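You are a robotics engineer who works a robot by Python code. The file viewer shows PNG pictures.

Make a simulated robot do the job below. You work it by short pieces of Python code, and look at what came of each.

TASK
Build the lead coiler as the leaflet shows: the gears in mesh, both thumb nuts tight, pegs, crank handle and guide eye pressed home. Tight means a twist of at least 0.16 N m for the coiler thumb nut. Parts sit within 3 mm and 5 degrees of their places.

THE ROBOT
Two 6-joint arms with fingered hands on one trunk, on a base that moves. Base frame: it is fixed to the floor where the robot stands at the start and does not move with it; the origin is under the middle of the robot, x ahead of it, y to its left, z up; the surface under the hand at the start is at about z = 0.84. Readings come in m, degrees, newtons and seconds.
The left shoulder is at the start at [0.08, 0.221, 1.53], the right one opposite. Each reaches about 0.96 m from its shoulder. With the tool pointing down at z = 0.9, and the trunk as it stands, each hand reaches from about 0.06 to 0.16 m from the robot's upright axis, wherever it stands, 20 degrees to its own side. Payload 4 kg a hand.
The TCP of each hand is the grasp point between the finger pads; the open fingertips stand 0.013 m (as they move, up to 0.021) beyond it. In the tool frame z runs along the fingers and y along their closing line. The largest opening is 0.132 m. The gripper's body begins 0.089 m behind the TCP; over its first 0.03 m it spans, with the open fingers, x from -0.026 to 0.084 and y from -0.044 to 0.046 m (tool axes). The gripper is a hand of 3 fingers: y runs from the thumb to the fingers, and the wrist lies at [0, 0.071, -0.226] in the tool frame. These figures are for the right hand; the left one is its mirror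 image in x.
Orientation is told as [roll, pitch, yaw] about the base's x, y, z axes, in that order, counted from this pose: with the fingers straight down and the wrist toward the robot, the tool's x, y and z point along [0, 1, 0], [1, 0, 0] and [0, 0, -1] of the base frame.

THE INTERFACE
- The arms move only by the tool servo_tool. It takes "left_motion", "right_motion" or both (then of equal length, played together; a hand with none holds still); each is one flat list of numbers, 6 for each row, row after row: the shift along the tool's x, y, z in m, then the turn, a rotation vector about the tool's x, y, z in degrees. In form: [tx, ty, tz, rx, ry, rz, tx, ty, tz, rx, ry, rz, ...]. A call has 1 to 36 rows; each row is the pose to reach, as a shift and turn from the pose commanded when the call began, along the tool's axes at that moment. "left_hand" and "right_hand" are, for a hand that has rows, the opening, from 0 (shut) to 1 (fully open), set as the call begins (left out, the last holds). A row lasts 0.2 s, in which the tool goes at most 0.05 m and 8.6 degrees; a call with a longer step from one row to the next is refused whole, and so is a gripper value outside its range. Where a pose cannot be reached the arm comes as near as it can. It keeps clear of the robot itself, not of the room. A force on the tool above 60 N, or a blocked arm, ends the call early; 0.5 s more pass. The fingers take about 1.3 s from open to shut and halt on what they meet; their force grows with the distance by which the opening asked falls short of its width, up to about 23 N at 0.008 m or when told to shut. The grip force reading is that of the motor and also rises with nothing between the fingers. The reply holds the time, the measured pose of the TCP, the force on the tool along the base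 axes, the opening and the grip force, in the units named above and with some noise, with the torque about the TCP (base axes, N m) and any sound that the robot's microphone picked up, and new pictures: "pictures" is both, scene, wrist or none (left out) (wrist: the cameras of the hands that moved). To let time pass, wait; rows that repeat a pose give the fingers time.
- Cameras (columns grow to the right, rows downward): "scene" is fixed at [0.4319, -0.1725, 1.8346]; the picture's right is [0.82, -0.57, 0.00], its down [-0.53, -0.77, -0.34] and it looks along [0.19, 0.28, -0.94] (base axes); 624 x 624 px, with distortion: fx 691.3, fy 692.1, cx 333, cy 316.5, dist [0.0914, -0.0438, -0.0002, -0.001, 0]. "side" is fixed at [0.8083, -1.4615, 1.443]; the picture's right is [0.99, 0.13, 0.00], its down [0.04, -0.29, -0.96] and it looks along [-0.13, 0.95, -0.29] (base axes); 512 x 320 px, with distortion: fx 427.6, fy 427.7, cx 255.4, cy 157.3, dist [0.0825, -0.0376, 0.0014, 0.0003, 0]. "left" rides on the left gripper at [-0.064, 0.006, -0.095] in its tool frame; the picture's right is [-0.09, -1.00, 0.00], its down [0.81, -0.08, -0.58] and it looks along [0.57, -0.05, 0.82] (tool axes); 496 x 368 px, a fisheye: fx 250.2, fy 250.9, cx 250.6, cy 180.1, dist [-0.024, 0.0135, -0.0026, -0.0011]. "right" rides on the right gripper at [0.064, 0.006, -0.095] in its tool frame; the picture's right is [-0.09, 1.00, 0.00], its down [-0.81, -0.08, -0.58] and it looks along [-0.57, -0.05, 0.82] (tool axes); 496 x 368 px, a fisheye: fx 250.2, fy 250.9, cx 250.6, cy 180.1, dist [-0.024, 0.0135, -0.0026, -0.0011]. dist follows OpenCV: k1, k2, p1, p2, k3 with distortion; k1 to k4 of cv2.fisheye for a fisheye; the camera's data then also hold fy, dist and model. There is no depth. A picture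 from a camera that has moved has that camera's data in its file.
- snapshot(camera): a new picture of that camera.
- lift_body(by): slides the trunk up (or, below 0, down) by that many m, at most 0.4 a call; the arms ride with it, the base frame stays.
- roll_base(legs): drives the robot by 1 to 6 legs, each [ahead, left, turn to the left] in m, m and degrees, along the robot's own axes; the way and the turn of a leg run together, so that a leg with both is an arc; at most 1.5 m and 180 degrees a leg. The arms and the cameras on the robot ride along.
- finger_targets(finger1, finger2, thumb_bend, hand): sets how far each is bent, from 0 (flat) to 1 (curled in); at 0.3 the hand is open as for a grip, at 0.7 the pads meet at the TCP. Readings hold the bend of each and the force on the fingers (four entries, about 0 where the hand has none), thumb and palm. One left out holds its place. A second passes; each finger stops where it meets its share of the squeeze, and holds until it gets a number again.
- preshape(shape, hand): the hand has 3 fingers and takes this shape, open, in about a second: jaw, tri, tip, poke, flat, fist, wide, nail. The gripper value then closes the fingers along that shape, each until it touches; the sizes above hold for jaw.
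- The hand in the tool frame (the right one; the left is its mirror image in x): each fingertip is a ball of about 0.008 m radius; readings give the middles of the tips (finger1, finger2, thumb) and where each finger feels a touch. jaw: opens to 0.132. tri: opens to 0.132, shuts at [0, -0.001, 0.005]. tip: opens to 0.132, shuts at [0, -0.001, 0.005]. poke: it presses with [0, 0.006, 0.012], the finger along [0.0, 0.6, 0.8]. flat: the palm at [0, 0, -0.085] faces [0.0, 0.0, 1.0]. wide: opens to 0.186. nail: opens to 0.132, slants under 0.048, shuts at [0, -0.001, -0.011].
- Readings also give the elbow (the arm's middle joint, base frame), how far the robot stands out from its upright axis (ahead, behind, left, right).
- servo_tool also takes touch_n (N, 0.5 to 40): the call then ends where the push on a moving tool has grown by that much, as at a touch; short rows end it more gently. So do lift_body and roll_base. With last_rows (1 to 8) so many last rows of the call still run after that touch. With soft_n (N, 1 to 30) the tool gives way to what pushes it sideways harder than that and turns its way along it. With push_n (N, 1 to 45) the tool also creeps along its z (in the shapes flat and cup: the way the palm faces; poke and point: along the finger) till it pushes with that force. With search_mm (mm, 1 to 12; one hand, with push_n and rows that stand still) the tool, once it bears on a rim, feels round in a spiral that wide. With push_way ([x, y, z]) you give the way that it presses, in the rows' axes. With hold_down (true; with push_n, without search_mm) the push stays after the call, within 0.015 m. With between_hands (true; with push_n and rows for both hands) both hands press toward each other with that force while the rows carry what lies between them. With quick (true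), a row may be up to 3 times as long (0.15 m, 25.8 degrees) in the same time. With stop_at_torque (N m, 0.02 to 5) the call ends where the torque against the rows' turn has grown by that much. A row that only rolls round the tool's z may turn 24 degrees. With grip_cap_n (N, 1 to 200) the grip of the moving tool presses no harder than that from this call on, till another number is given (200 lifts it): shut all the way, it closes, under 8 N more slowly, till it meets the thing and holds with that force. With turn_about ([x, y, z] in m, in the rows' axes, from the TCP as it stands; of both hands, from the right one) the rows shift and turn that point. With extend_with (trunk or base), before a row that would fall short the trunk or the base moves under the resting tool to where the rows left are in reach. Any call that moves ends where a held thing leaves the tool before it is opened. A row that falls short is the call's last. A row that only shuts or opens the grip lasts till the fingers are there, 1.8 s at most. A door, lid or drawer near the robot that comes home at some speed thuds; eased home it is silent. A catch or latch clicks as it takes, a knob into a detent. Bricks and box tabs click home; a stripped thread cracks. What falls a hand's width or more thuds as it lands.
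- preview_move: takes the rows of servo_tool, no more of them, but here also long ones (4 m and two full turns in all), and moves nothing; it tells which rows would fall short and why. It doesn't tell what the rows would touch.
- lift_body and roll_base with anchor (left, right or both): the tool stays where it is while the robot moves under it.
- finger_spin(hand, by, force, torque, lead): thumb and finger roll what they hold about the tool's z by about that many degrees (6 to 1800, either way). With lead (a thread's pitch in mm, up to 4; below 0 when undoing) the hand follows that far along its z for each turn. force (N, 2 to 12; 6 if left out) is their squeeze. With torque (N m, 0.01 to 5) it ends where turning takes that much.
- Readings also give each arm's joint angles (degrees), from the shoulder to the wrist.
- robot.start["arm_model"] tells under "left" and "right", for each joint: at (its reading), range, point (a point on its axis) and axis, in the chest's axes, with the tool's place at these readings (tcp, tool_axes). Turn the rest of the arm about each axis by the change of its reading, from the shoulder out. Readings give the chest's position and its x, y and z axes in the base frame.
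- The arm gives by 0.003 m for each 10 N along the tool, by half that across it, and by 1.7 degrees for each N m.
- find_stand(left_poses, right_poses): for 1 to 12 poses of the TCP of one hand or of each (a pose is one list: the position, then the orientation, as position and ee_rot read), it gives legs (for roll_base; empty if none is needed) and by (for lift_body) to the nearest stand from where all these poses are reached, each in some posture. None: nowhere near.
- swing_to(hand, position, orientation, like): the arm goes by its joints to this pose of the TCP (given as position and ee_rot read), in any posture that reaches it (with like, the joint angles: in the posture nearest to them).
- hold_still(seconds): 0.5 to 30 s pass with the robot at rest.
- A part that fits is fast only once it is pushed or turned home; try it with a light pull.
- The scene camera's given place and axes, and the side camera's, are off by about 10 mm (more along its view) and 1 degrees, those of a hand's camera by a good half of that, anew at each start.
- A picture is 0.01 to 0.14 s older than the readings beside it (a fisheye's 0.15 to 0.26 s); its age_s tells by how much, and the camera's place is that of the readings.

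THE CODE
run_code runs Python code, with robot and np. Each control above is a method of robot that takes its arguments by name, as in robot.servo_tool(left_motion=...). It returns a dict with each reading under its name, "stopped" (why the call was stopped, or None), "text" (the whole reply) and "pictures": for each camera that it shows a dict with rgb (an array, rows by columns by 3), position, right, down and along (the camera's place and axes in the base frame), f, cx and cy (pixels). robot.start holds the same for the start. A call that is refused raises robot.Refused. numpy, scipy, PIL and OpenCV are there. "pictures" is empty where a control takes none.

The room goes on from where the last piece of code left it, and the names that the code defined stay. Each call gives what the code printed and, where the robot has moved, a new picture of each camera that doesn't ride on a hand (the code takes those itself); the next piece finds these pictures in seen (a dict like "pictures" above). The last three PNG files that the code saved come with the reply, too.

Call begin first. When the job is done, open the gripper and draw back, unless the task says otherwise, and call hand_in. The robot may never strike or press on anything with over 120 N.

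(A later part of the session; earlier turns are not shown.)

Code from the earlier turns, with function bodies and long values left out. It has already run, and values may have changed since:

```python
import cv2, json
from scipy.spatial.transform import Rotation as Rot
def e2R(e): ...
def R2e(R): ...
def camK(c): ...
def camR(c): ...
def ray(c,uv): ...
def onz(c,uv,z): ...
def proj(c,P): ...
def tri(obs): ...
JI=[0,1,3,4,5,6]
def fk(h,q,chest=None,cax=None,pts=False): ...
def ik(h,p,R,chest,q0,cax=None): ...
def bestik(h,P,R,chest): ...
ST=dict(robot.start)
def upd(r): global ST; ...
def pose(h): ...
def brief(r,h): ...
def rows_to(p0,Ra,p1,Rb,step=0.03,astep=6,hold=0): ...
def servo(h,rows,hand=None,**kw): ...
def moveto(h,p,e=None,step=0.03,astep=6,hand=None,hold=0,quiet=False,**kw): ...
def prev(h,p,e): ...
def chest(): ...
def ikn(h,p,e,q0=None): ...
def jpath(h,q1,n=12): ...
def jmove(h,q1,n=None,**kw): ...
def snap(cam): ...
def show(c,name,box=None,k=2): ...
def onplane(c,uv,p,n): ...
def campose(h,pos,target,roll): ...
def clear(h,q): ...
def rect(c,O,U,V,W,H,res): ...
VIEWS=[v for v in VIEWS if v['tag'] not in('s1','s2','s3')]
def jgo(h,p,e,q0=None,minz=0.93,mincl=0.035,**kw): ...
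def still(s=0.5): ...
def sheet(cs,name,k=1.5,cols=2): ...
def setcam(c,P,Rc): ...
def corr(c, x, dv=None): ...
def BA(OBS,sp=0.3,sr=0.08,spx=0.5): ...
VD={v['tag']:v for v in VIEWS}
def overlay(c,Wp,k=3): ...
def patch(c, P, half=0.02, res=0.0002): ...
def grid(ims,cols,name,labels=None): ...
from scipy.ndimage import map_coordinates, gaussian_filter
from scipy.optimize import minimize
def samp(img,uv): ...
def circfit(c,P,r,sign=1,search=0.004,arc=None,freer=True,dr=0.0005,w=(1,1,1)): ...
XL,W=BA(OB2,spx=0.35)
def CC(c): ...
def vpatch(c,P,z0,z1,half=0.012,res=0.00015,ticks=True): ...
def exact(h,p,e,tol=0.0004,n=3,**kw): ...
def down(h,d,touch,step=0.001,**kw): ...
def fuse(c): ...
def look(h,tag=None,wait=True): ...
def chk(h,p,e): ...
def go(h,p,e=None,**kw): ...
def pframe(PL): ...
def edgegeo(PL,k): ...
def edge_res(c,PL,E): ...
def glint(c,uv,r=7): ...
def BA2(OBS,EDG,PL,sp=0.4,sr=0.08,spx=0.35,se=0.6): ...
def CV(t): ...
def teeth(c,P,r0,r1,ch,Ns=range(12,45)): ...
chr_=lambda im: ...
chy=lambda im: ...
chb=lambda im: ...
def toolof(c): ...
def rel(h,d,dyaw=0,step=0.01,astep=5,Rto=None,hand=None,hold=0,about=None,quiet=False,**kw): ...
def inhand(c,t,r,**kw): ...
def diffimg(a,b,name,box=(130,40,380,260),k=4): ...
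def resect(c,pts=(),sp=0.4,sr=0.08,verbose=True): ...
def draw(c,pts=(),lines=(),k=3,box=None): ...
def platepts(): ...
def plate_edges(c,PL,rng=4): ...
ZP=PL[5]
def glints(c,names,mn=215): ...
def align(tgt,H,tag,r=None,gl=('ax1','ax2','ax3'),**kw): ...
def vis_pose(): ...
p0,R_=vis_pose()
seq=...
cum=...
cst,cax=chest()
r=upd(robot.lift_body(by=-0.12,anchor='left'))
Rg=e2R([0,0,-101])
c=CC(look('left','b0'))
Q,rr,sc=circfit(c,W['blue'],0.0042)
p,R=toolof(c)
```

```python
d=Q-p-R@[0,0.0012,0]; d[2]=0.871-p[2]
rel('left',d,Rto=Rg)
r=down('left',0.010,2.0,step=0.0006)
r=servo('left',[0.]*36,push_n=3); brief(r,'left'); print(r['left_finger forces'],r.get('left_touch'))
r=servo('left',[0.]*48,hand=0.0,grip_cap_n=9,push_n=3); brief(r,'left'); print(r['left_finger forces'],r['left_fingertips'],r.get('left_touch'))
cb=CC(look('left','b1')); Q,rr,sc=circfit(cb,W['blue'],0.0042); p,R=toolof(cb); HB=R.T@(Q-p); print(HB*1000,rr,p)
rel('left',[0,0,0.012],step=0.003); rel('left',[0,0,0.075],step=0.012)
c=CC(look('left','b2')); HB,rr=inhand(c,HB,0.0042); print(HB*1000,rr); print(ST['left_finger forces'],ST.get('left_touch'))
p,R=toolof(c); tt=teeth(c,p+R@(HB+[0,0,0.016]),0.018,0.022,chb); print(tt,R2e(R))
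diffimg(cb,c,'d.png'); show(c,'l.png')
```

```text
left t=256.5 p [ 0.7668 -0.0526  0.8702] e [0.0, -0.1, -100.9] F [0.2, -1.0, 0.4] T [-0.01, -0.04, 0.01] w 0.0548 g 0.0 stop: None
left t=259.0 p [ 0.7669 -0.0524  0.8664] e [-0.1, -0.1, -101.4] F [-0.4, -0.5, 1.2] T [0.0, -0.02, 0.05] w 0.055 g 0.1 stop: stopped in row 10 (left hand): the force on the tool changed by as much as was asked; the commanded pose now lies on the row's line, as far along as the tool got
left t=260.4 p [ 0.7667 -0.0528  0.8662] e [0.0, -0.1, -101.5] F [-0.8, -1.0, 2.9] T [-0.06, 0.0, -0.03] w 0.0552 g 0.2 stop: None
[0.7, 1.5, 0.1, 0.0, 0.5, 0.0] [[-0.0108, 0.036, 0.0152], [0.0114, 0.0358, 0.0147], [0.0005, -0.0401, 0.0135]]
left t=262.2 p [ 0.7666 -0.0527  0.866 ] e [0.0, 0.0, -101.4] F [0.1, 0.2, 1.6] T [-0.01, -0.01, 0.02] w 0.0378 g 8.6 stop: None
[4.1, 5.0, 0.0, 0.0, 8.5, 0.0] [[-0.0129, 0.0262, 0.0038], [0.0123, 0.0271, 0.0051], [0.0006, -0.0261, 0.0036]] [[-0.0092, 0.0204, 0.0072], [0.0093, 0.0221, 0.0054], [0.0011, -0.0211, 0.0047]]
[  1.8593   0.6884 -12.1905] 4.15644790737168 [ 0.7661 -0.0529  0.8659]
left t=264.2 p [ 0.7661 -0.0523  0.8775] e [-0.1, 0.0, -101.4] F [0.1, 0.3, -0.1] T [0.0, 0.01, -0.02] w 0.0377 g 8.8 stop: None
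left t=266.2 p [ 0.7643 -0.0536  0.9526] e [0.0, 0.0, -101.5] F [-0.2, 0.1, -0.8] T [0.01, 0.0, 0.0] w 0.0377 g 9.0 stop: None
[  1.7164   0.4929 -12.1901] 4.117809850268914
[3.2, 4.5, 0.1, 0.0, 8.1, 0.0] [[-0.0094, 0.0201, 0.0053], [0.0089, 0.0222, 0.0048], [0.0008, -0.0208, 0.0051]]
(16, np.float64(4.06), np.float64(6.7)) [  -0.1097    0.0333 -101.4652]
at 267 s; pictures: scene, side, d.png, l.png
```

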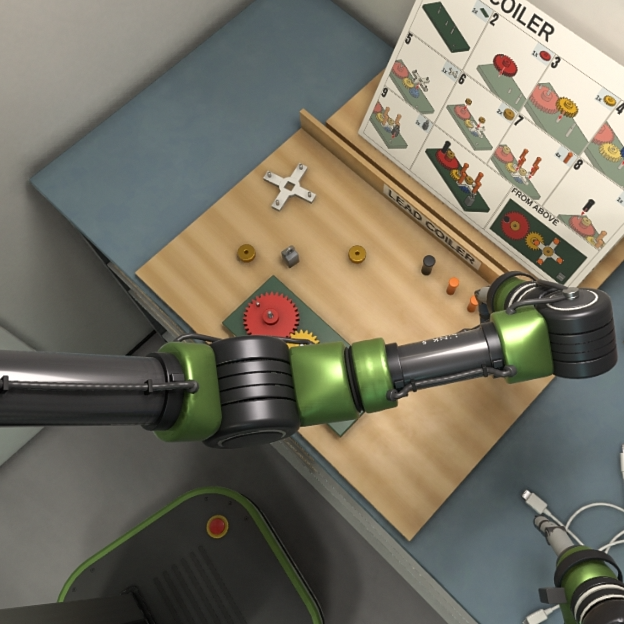

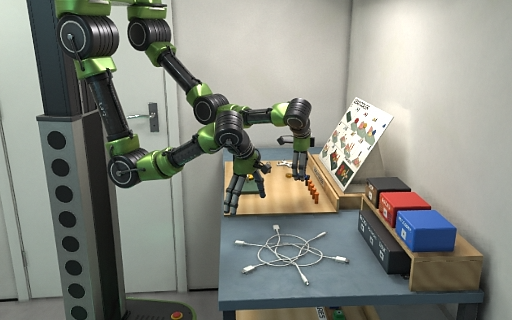

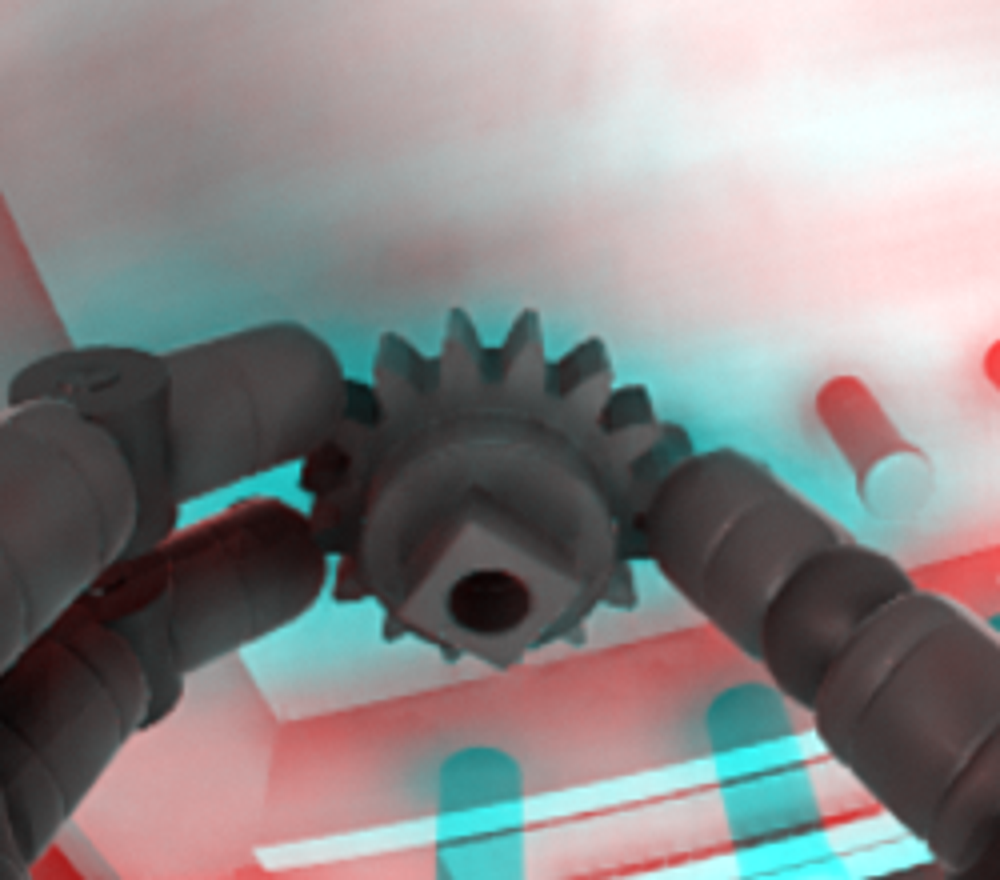

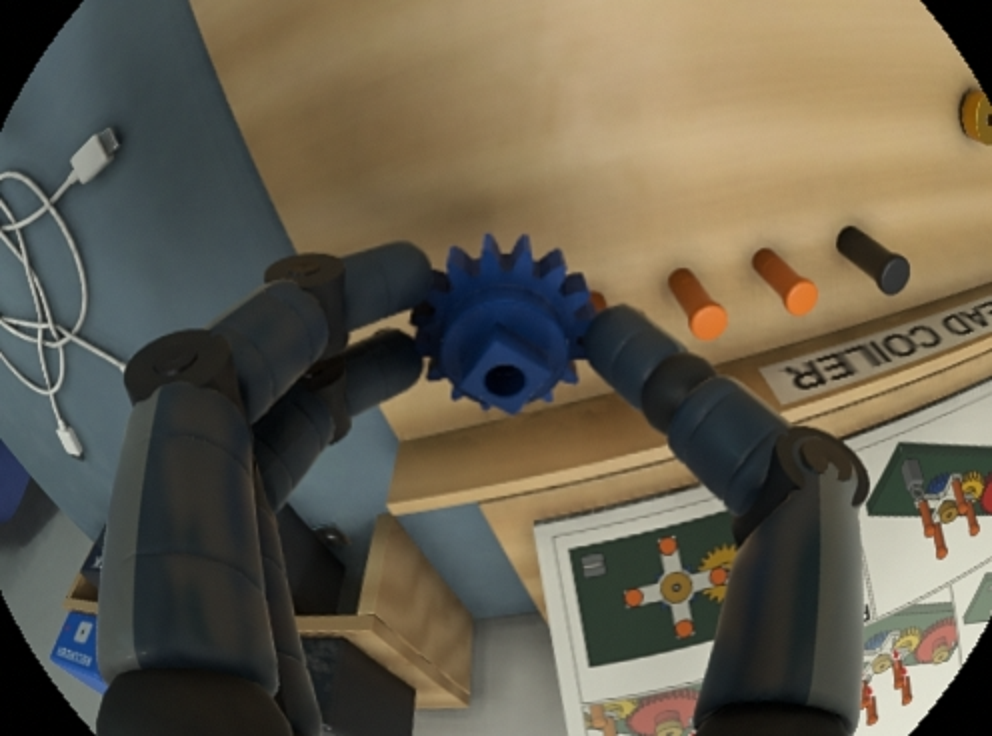

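```python
ims=[]
for dz,rad in((0.016,0.0225),(0.008,0.0135),(0,0.0042)):
    im=patch(c,p+R@(HB+[0,0,dz]),0.028,0.00011); n=im.shape[0]//2; im=np.clip(im*1.8,0,255).astype(np.uint8)
    cv2.circle(im,(n,n),int(rad/0.00011),(0,255,255),1)
    if dz==0:
        pts=[(n-int(0.0099*np.sin(np.radians(49.06+45+90*k))/0.00011),n-int(0.0099*np.cos(np.radians(49.06+45+90*k))/0.00011)) for k in range(5)]
        for k in range(4): cv2.line(im,pts[k],pts[k+1],(0,255,255),1)
    ims.append(im)
grid(ims,3,'a.png')
```

```text
at 267 s; pictures: a.png
```

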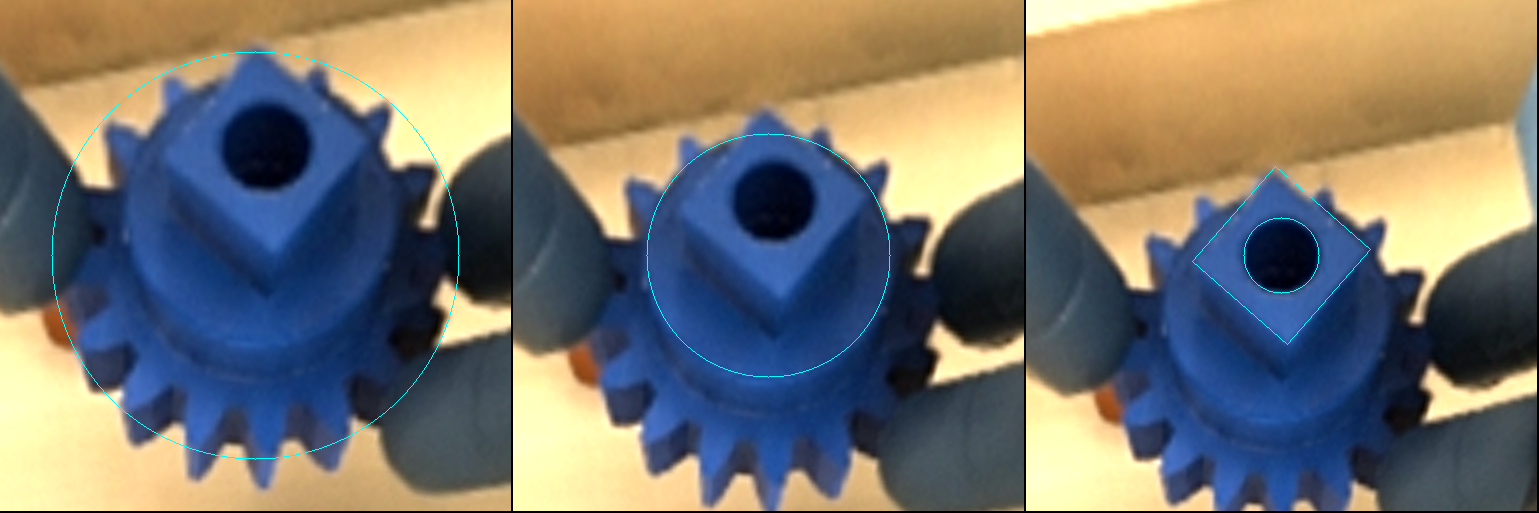

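```python
HB2=np.array([0.0013,0.0005,-0.0122])
Rp=e2R([0,0,-140.96])
go('left',np.r_[W['ax3'][:2]-(Rp@HB2)[:2],0.955],Rp,step=0.02,astep=4)
rel('left',[0,0,0.929-pose('left')[0][2]],step=0.005,Rto=Rp)
def glints(c,names,mn=215,verbose=False):
    o=[]
    for n in names:
        uv0=proj(c,W[n])
        if not(9<uv0[0]<486 and 9<uv0[1]<358): continue
        with np.errstate(all='ignore'): uv,mx=glint(c,uv0,r=8)
        if mx>mn and np.linalg.norm(uv-uv0)<4: o.append((W[n],uv))
    return o
def settle(errf,n=3,dz=-0.001,tag='al'):
    # errf(c) -> needed xy shift; a running mean of the looks removes the landing scatter
    for i in range(n):
        c=CC(look('left',tag)); c,e=errf(c); print('  err mm',(e*1000).round(2))
        rel('left',[e[0]/(i+1),e[1]/(i+1),dz],hold=1,quiet=True)
    return c
def plate_err(tgt,H,gl):
    def f(c):
        g=glints(c,gl); c=resect(c,g,verbose=False); p,R=toolof(c); print('  tcp',p,R2e(R).round(2),len(g),end=''); return c,np.array(tgt)-(p+R@H)
    return f
c=settle(plate_err(W['ax3'],HB2,['ax1','ax2'])); show(c,'l.png'); print(inhand(c,HB,0.0042))
p,R=toolof(c); print(teeth(c,p+R@(HB+[0,0,0.016]),0.018,0.022,chb),teeth(c,np.r_[W['ax2'][:2],ZP+0.010],0.023,0.027,chy))
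```

```text
left t=269.6 p [0.5623 0.068  0.9541] e [0.0, -0.1, -140.4] F [0.2, -0.2, -1.2] T [0.04, -0.01, -0.01] w 0.0378 g 9.2 stop: None
left t=271.2 p [0.5608 0.069  0.9284] e [-0.2, 0.3, -141.4] F [0.0, -0.6, -0.9] T [-0.02, -0.01, -0.01] w 0.0378 g 9.1 stop: None
  tcp [0.561  0.0684 0.9287] [  -0.21    0.34 -141.48] 1  err mm [ -1.16  -0.07 -33.25]
  tcp [0.5597 0.0685 0.9282] [  -0.15    0.27 -141.55] 1  err mm [  0.08  -0.23 -32.76]
  tcp [0.5597 0.0687 0.9274] [  -0.19    0.35 -141.49] 1  err mm [  0.05  -0.36 -32.01]
(array([ 0.0019,  0.0001, -0.0122]), np.float64(4.165513542331375))
(16, np.float64(8.73), np.float64(8.1)) (20, np.float64(4.13), np.float64(13.9))
at 274 s; pictures: scene, side, l.png
```

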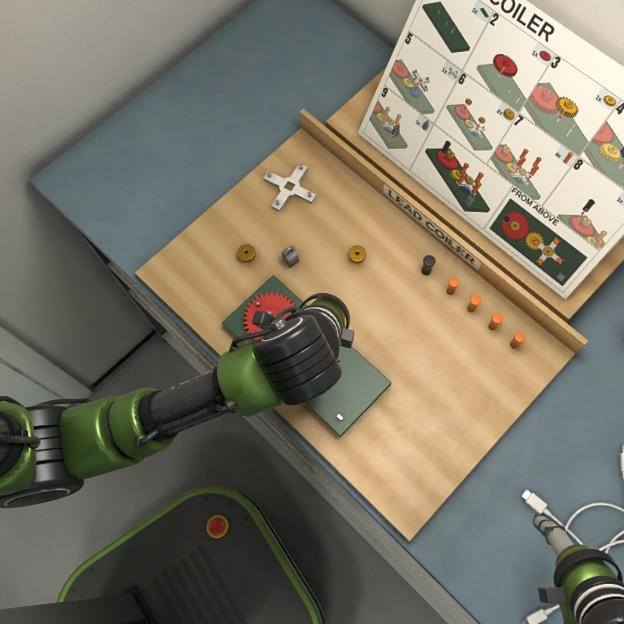

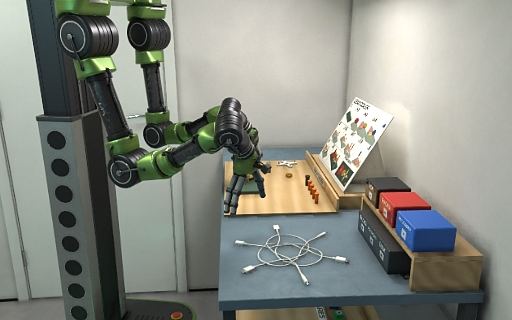

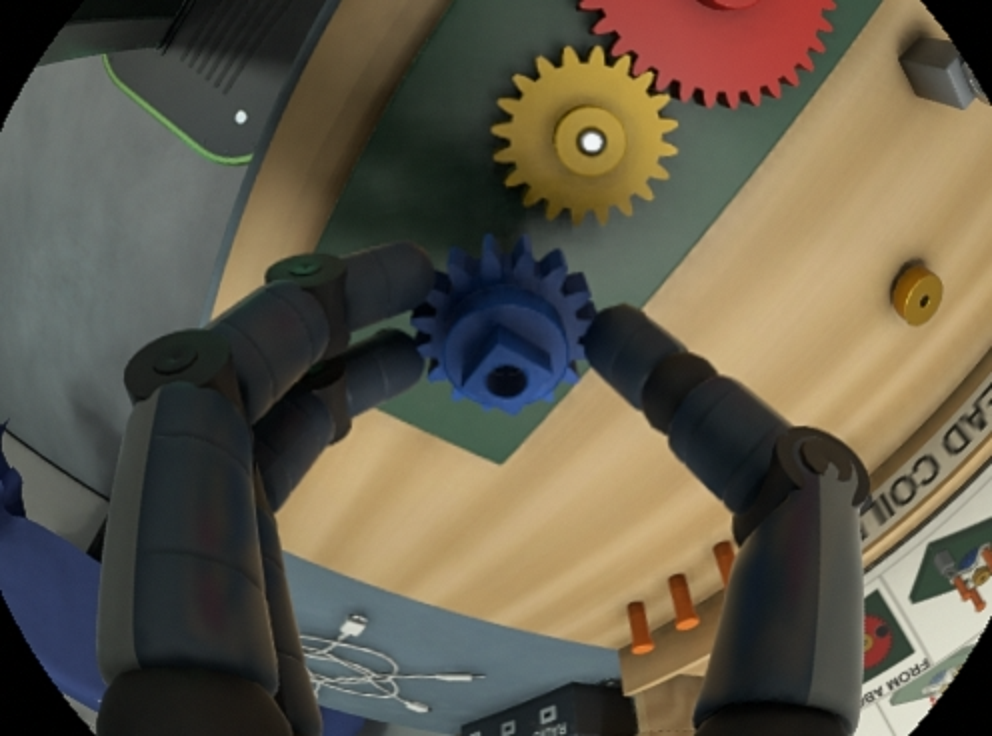

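```python
rel('left',[0,0,-0.001],dyaw=0.5,hold=1)
def sounds(r):
    s=[l for l in r['text'].split('\n') if any(w in l for w in('sound','click','thud','crack','heard','microphone'))]
    if s: print('SOUND',s)
for i in range(3):
    z=pose('left')[0][2]
    r=down('left',min(0.0165,z-0.878),2.5,step=0.0006); sounds(r); st=r['stopped']; r=still(0.6); brief(r,'left')
    if st: break
c=CC(look('left','b3')); show(c,'l.png'); print(ST['left_finger forces'],ST.get('left_touch'))
```

```text
left t=274.8 p [0.5596 0.0685 0.9264] e [-0.3, 0.3, -141.0] F [0.1, 0.7, -0.9] T [0.0, -0.02, 0.02] w 0.0378 g 9.4 stop: None
left t=280.5 p [0.5597 0.069  0.909 ] e [-0.3, 0.3, -141.0] F [-0.9, -0.6, 0.6] T [-0.04, -0.02, 0.0] w 0.0378 g 9.5 stop: None
left t=281.1 p [0.5597 0.0691 0.9088] e [-0.3, 0.3, -141.0] F [-0.2, -1.1, -0.1] T [-0.01, 0.0, 0.02] w 0.0378 g 8.6 stop: None
left t=285.3 p [0.5593 0.0689 0.8996] e [-0.3, 0.3, -141.0] F [-1.3, 1.1, 0.1] T [0.0, 0.03, 0.0] w 0.0381 g 8.7 stop: stopped in row 18 (left hand): the force on the tool changed by as much as was asked; the commanded pose now lies on the row's line, as far along as the tool got
left t=285.9 p [0.5592 0.0686 0.8993] e [-0.3, 0.3, -141.0] F [-1.2, 1.7, 0.0] T [0.02, 0.02, 0.01] w 0.0381 g 9.0 stop: None
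[4.7, 3.5, 0.1, 0.0, 8.9, 0.1] [[-0.009, 0.02, 0.0046], [0.0082, 0.0214, 0.0053], [0.0009, -0.0222, 0.0044]]
at 286 s; pictures: scene, side, l.png
```

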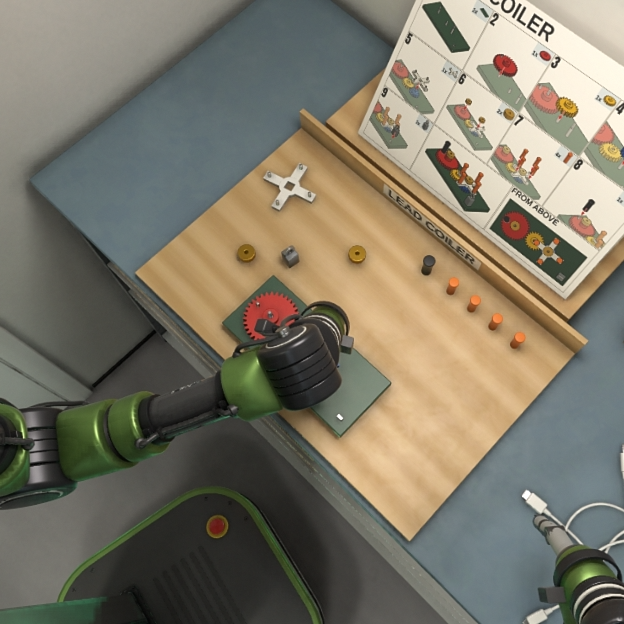

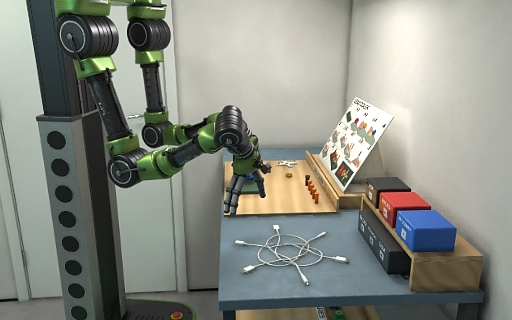

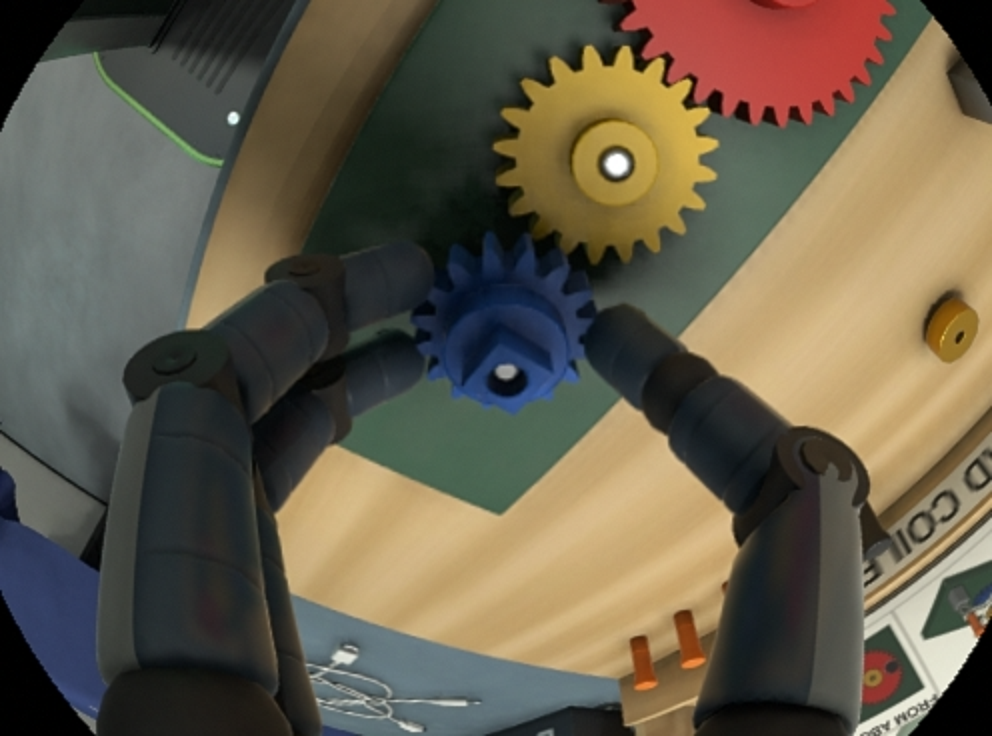

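```python
rel('left',[-0.0003,0.0004,-0.0005],hold=1)
for i in range(3):
    z=pose('left')[0][2]
    if z<0.8825: break
    r=down('left',min(0.02,z-0.878),4,step=0.0006); sounds(r); st=r['stopped']; r=still(0.6); brief(r,'left')
    if st: break
c=CC(look('left','b4')); show(c,'l.png'); print(ST['left_finger forces'],ST.get('left_touch'))
```

```text
left t=286.9 p [0.5596 0.0682 0.899 ] e [-0.3, 0.3, -141.0] F [0.0, 1.2, -0.2] T [0.03, 0.04, 0.0] w 0.0381 g 9.2 stop: None
left t=294.2 p [0.5604 0.0687 0.8817] e [-0.3, 0.4, -140.9] F [-1.9, 0.8, 2.2] T [0.04, 0.0, 0.0] w 0.0379 g 8.9 stop: stopped in row 34 (left hand): the force on the tool changed by as much as was asked; the commanded pose now lies on the row's line, as far along as the tool got
left t=294.8 p [0.5604 0.0687 0.8817] e [-0.3, 0.4, -140.9] F [-0.2, -0.6, 1.9] T [0.01, -0.01, 0.05] w 0.0379 g 8.7 stop: None
[4.5, 4.8, 0.1, 0.0, 9.9, 0.0] [[-0.0091, 0.0198, 0.0054], [0.0083, 0.0221, 0.0048], [0.0007, -0.0215, 0.0052]]
at 295 s; pictures: scene, side, l.png
```

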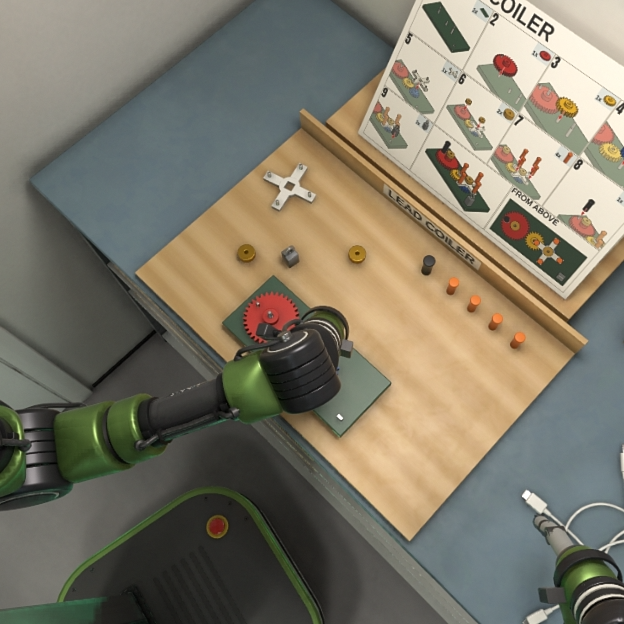

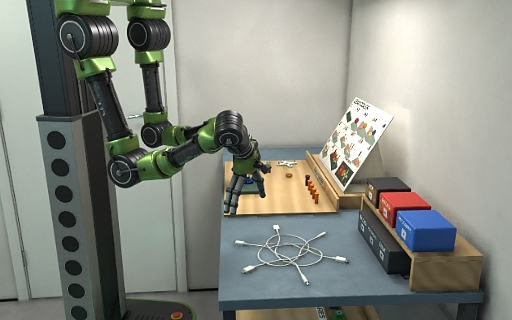

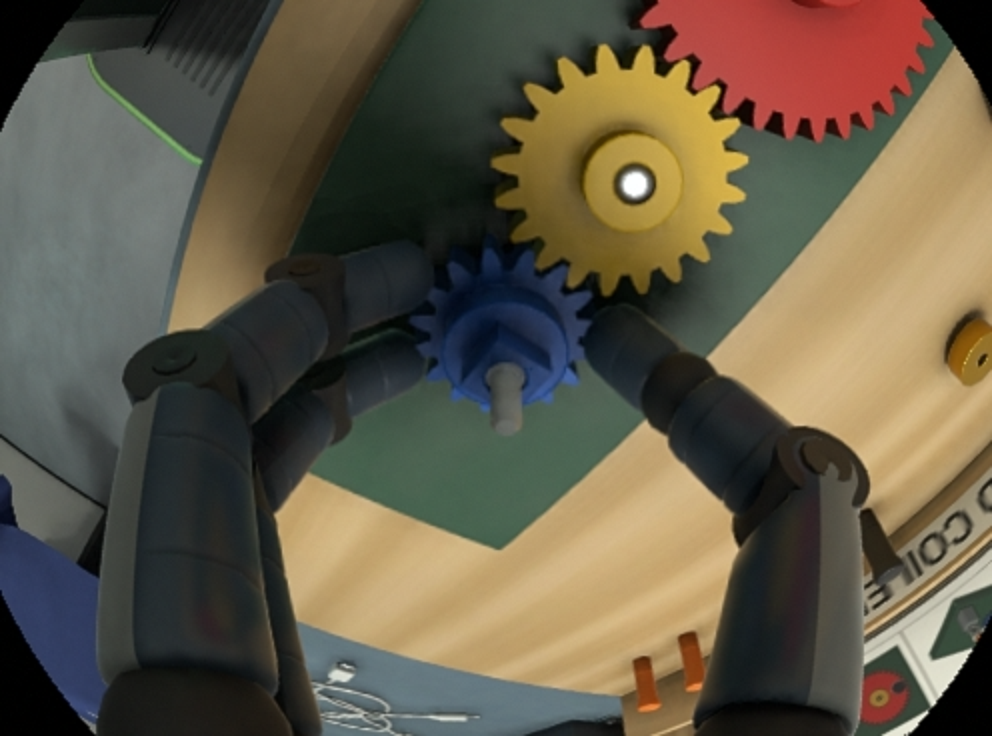

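```python
rel('left',[0,0,0.0007],hold=1)
r=servo('left',[0.]*24,hand=0.38); brief(r,'left')
rel('left',[0,0,0.05],step=0.008)
c=CC(look('left','b5')); c=resect(c,glints(c,['ax2','ax3'])); show(c,'l.png')
print(teeth(c,np.r_[W['ax3'][:2],ZP+0.010],0.018,0.022,chb),teeth(c,np.r_[W['ax2'][:2],ZP+0.010],0.023,0.027,chy))
go('left',(0.62,0.2,0.96),[0,0,-140],hand=0.8)
for i,(p,e) in enumerate([((0.68,0.33,0.93),[0,0,-140]),((0.71,0.37,0.93),[0,0,-105])]):
    go('left',p,e); look('left','x%d'%i)
sheet([VD['x0'],VD['x1']],'a.png')
```

```text
left t=295.8 p [0.5604 0.0684 0.882 ] e [-0.4, 0.4, -140.8] F [-0.8, 1.5, 1.3] T [0.02, -0.03, -0.02] w 0.0379 g 9.4 stop: None
left t=297.4 p [0.5605 0.0682 0.8819] e [-0.3, 0.3, -140.9] F [-0.1, 0.2, 0.2] T [-0.02, 0.01, 0.0] w 0.0498 g 0.0 stop: None
left t=299.3 p [0.5592 0.0691 0.9328] e [-0.2, 0.3, -140.9] F [0.7, -0.5, 0.5] T [0.01, 0.0, 0.0] w 0.0498 g 0.0 stop: None
resect [15  0 49  0] [ 0.07 -0.38  0.15 -0.03 -0.01 -0.07] edge res [0.02, -0.02]
(16, np.float64(6.71), np.float64(15.6)) (20, np.float64(4.5), np.float64(15.2))
left t=301.9 p [0.6196 0.1998 0.9585] e [0.2, 0.1, -140.0] F [1.6, -0.4, 1.0] T [0.02, 0.01, 0.0] w 0.1044 g 0.1 stop: None
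left t=303.6 p [0.6802 0.3293 0.9301] e [0.1, -0.3, -140.1] F [-0.7, -0.1, 0.3] T [-0.01, 0.01, -0.04] w 0.1044 g 0.1 stop: None
left t=305.8 p [0.7113 0.3693 0.9276] e [-0.2, -0.2, -104.8] F [0.2, 0.4, -0.8] T [-0.01, -0.02, -0.01] w 0.1044 g 0.0 stop: None
at 306 s; pictures: scene, side, l.png, a.png
```

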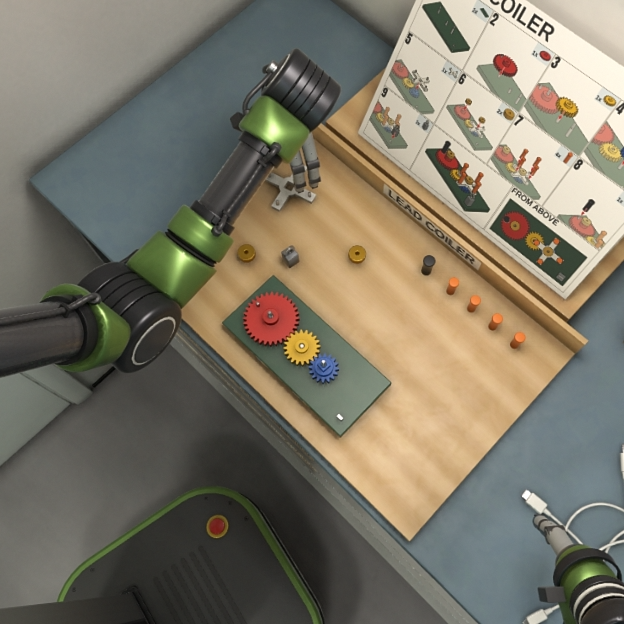

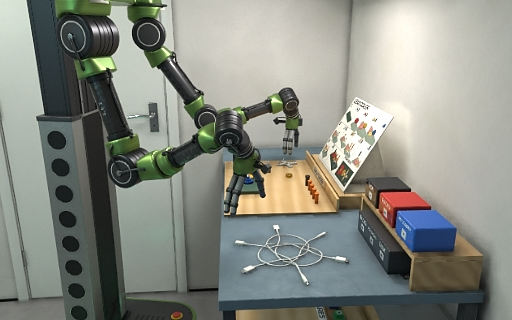

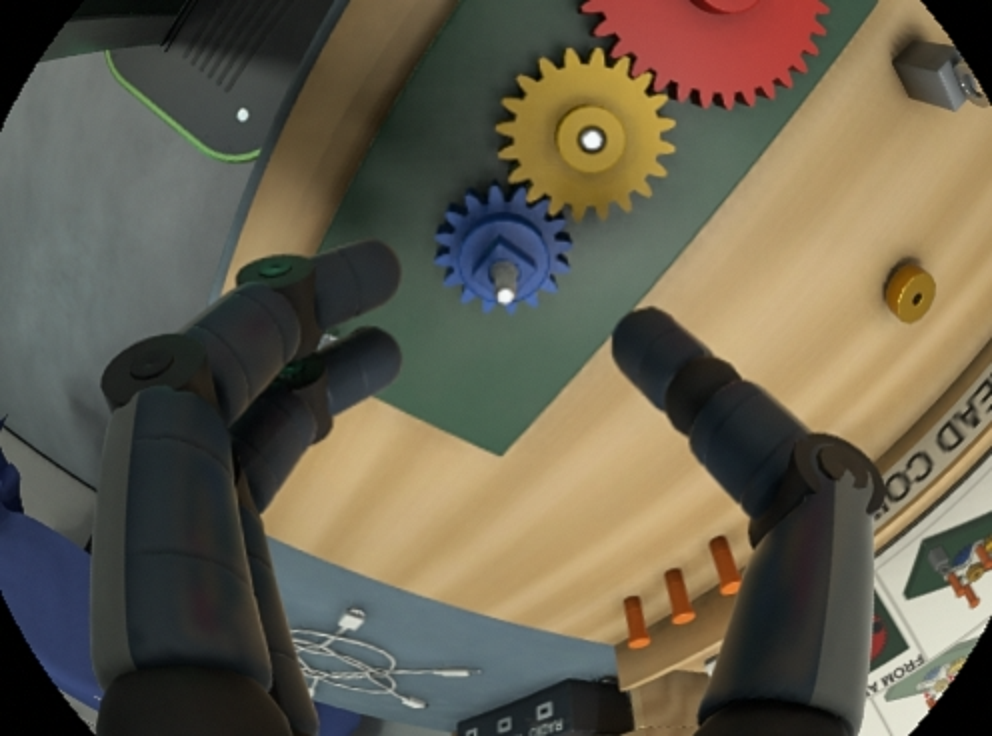

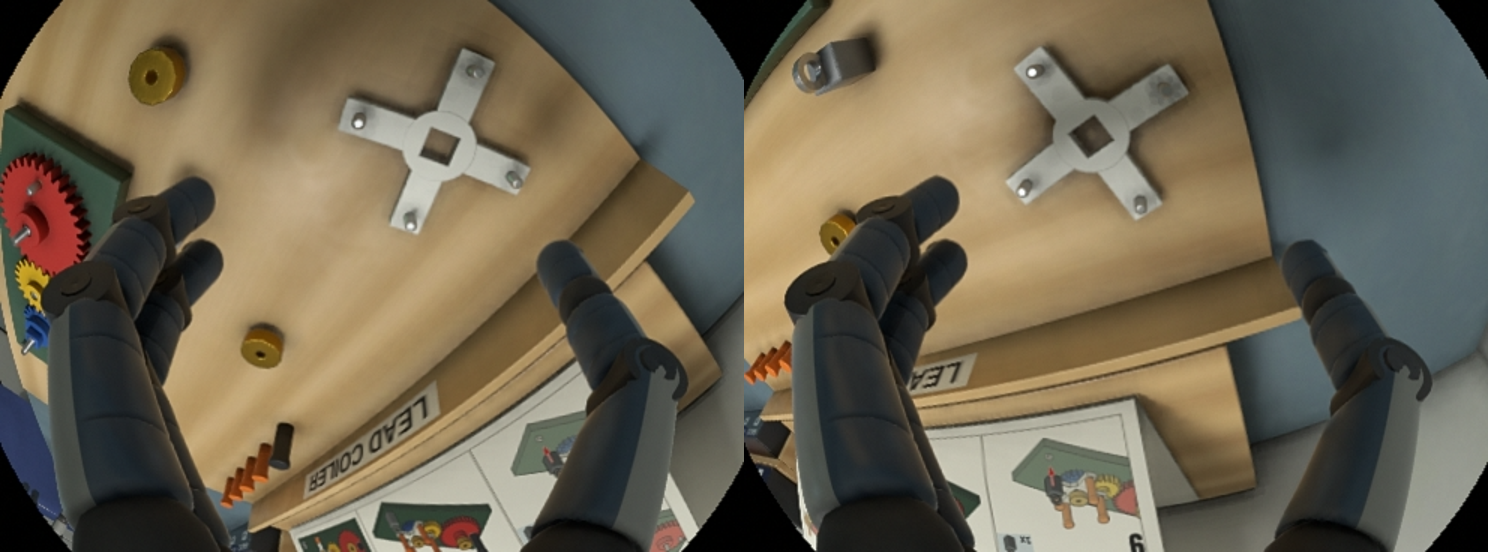

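```python
cx,e=tri([(CC(VD['x0']),np.array([439,146])/1.5-1/6),(CC(VD['x1']),np.array([1091-744,135])/1.5-1/6),(CV('s11'),np.array([249,628-552])/1.5-1/6),(CV('t2'),np.array([1443-744,223])/1.5-1/6),(CV('t1'),np.array([692,255])/1.5-1/6)]); print(cx,e)
ims=[]
for t in ('x0','x1','s11'):
    im=patch(CV(t),np.r_[cx[:2],0.860],0.052,0.0002); n=260
    for g in range(-50,51,10):
        for g2 in range(-50,51,10): cv2.circle(im,(n+g*5,n+g2*5),1,(0,255,255),-1)
    ims.append(im)
grid(ims,3,'a.png')
ims=[vpatch(CV(t),cx,0.81,0.91,half=0.05,res=0.0002) for t in('u4','t2','red5')]; grid(ims,3,'b.png')
```

```text
[0.6896 0.3584 0.8595] [array([0.2, 0.4]), array([-0.3,  0. ]), array([-0.3,  0.1]), array([0.1, 0.2]), array([-0.2, -0.4])]
at 306 s; pictures: a.png, b.png
```

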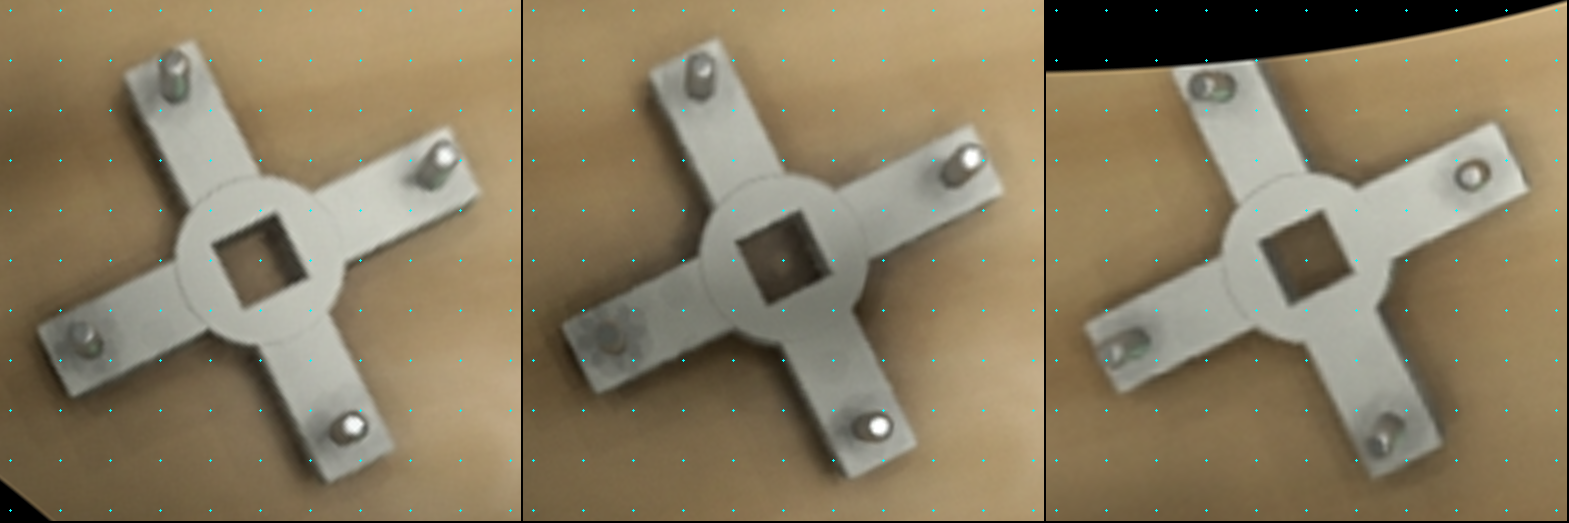

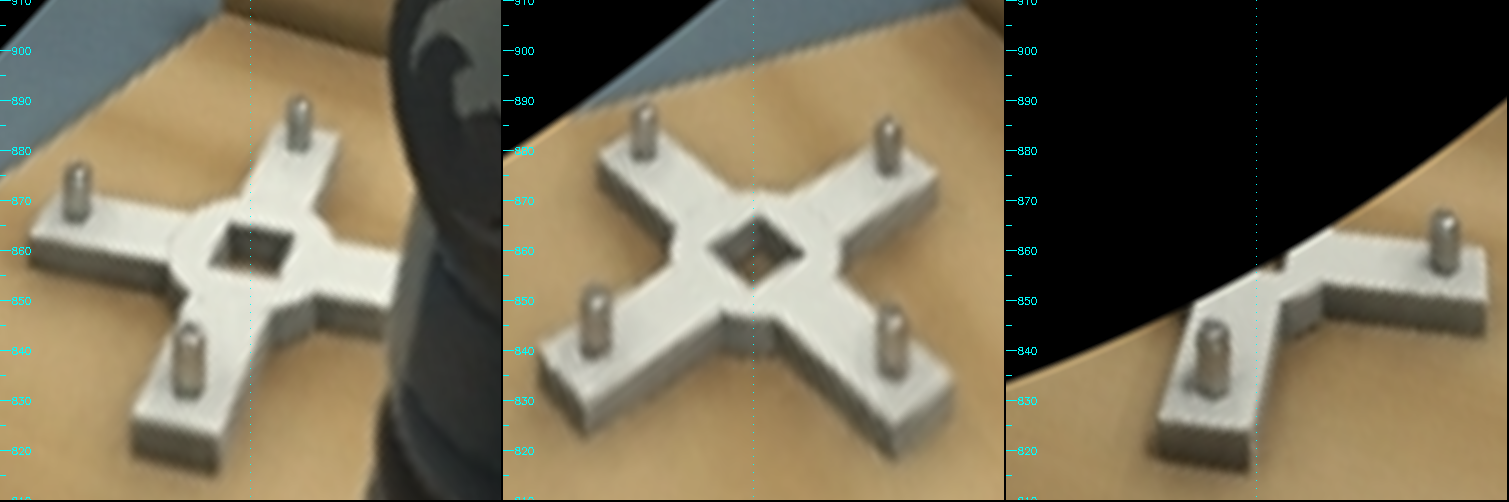

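```python
W['cross']=np.r_[cx[:2],0.860]
Rg=e2R([0,0,-108.7])
go('left',np.r_[W['cross'][:2]+(Rg@[0,0.0048,0])[:2],0.90],Rg)
r=upd(robot.preshape(shape='nail',hand='left'))
for o_ in (0.40,0.33,0.37):
    r=servo('left',[0.]*18,hand=o_); print(o_,r['left_width'],r['left_fingertips'],r['left_bend'])
c=CC(look('left','x2')); show(c,'l.png',k=3)
def polyfit(c,P,ang,segs,search=True,dr=0.0005,fitz=False):
    # segs: list of (p0,p1,normal sign) in the part's frame; the part is brighter or bluer than its ground
    S=[];N=[]
    for a,b,n in segs:
        for t in np.linspace(0.15,0.85,max(3,int(np.linalg.norm(np.subtract(b,a))/0.001))): S.append(np.add(a,np.subtract(b,a)*t)); N.append(n)
    S=np.array(S);N=np.array(N,float); g=gaussian_filter(c['rgb'][...,2].astype(float),0.5)
    def sc(x):
        Rz=Rot.from_euler('z',x[2],degrees=True).as_matrix()[:2,:2]; o=np.array(P)+[x[0]*1e-3,x[1]*1e-3,x[3]*1e-3 if fitz else 0]
        v=[]
        for s in(-1,1):
            Q=o+np.c_[(S+s*dr*N)@Rz.T,np.zeros(len(S))]; uv=proj(c,Q); v.append(map_coordinates(g,[uv[:,1],uv[:,0]],order=1,mode='nearest'))
        return -np.mean(v[0]-v[1])
    G=np.arange(-2,2.1,0.5); b=min((sc([x,y,ang+a,0]),x,y,ang+a) for x in G for y in G for a in(-3,-1.5,0,1.5,3))
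    x0=np.array(b[1:]+(0,)); s=minimize(sc,x0,method='Nelder-Mead',options=dict(xatol=0.01,fatol=1e-3,initial_simplex=x0+np.r_[np.zeros((1,4)),np.eye(4)*0.4]))
    return np.array(P)+[s.x[0]*1e-3,s.x[1]*1e-3,s.x[3]*1e-3 if fitz else 0],s.x[2],-s.fun
def rot2(v,k):
    v=np.array(v,float)
    for i in range(k): v=np.array([-v[1],v[0]])
    return v
def cross_segs(hw=0.0078,L=0.0453,hs=0.0072):
    sg=[]
    for k in range(4):
        for a,b,n in [((0.017,hw),(L,hw),(0,1)),((0.017,-hw),(L,-hw),(0,-1)),((L,-hw),(L,hw),(1,0)),((hs,-hs),(hs,hs),(-1,0))]:
            sg.append((rot2(a,k),rot2(b,k),rot2(n,k)))
    return sg
for t in('x0','x1','s11','x2'): print(t,polyfit(CV(t),W['cross'],26.3,cross_segs()))
for hw in(0.007,0.0075,0.008):
    for L in(0.045,0.0455,0.046): print(hw,L,polyfit(CV('x1'),W['cross'],26.3,cross_segs(hw,L))[2].round(1),end='; ')
```

```text
left t=307.4 p [0.6869 0.3557 0.9012] e [0.1, 0.1, -108.6] F [-0.6, -1.0, 0.3] T [-0.04, 0.04, 0.02] w 0.1044 g 0.1 stop: None
0.4 0.053 [[-0.0112, 0.0342, -0.0072], [0.0122, 0.0339, -0.0068], [-0.0002, -0.0353, -0.0083]] [0.57, 0.57, 0.48]
0.33 0.0427 [[-0.0109, 0.0288, -0.0107], [0.0125, 0.0287, -0.0121], [-0.0001, -0.0313, -0.0118]] [0.61, 0.61, 0.48]
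0.37 0.0482 [[-0.0121, 0.032, -0.0111], [0.0124, 0.032, -0.0113], [0.0002, -0.0333, -0.0122]] [0.59, 0.59, 0.48]
x0 (array([0.6894, 0.3585, 0.86  ]), np.float64(26.28553100485474), np.float64(48.1742620153519))
x1 (array([0.69  , 0.3584, 0.86  ]), np.float64(26.242128921906772), np.float64(41.75490210059114))
s11 (array([0.6903, 0.3582, 0.86  ]), np.float64(26.258846412392344), np.float64(46.80142327738649))
x2 (array([0.6895, 0.3586, 0.86  ]), np.float64(26.188923497230483), np.float64(48.56886986928107))
0.007 0.045 28.6; 0.007 0.0455 30.2; 0.007 0.046 29.8; 0.0075 0.045 38.2; 0.0075 0.0455 40.0; 0.0075 0.046 39.4; 0.008 0.045 39.4; 0.008 0.0455 41.4; 0.008 0.046 40.7;
at 314 s; pictures: scene, side, l.png
```

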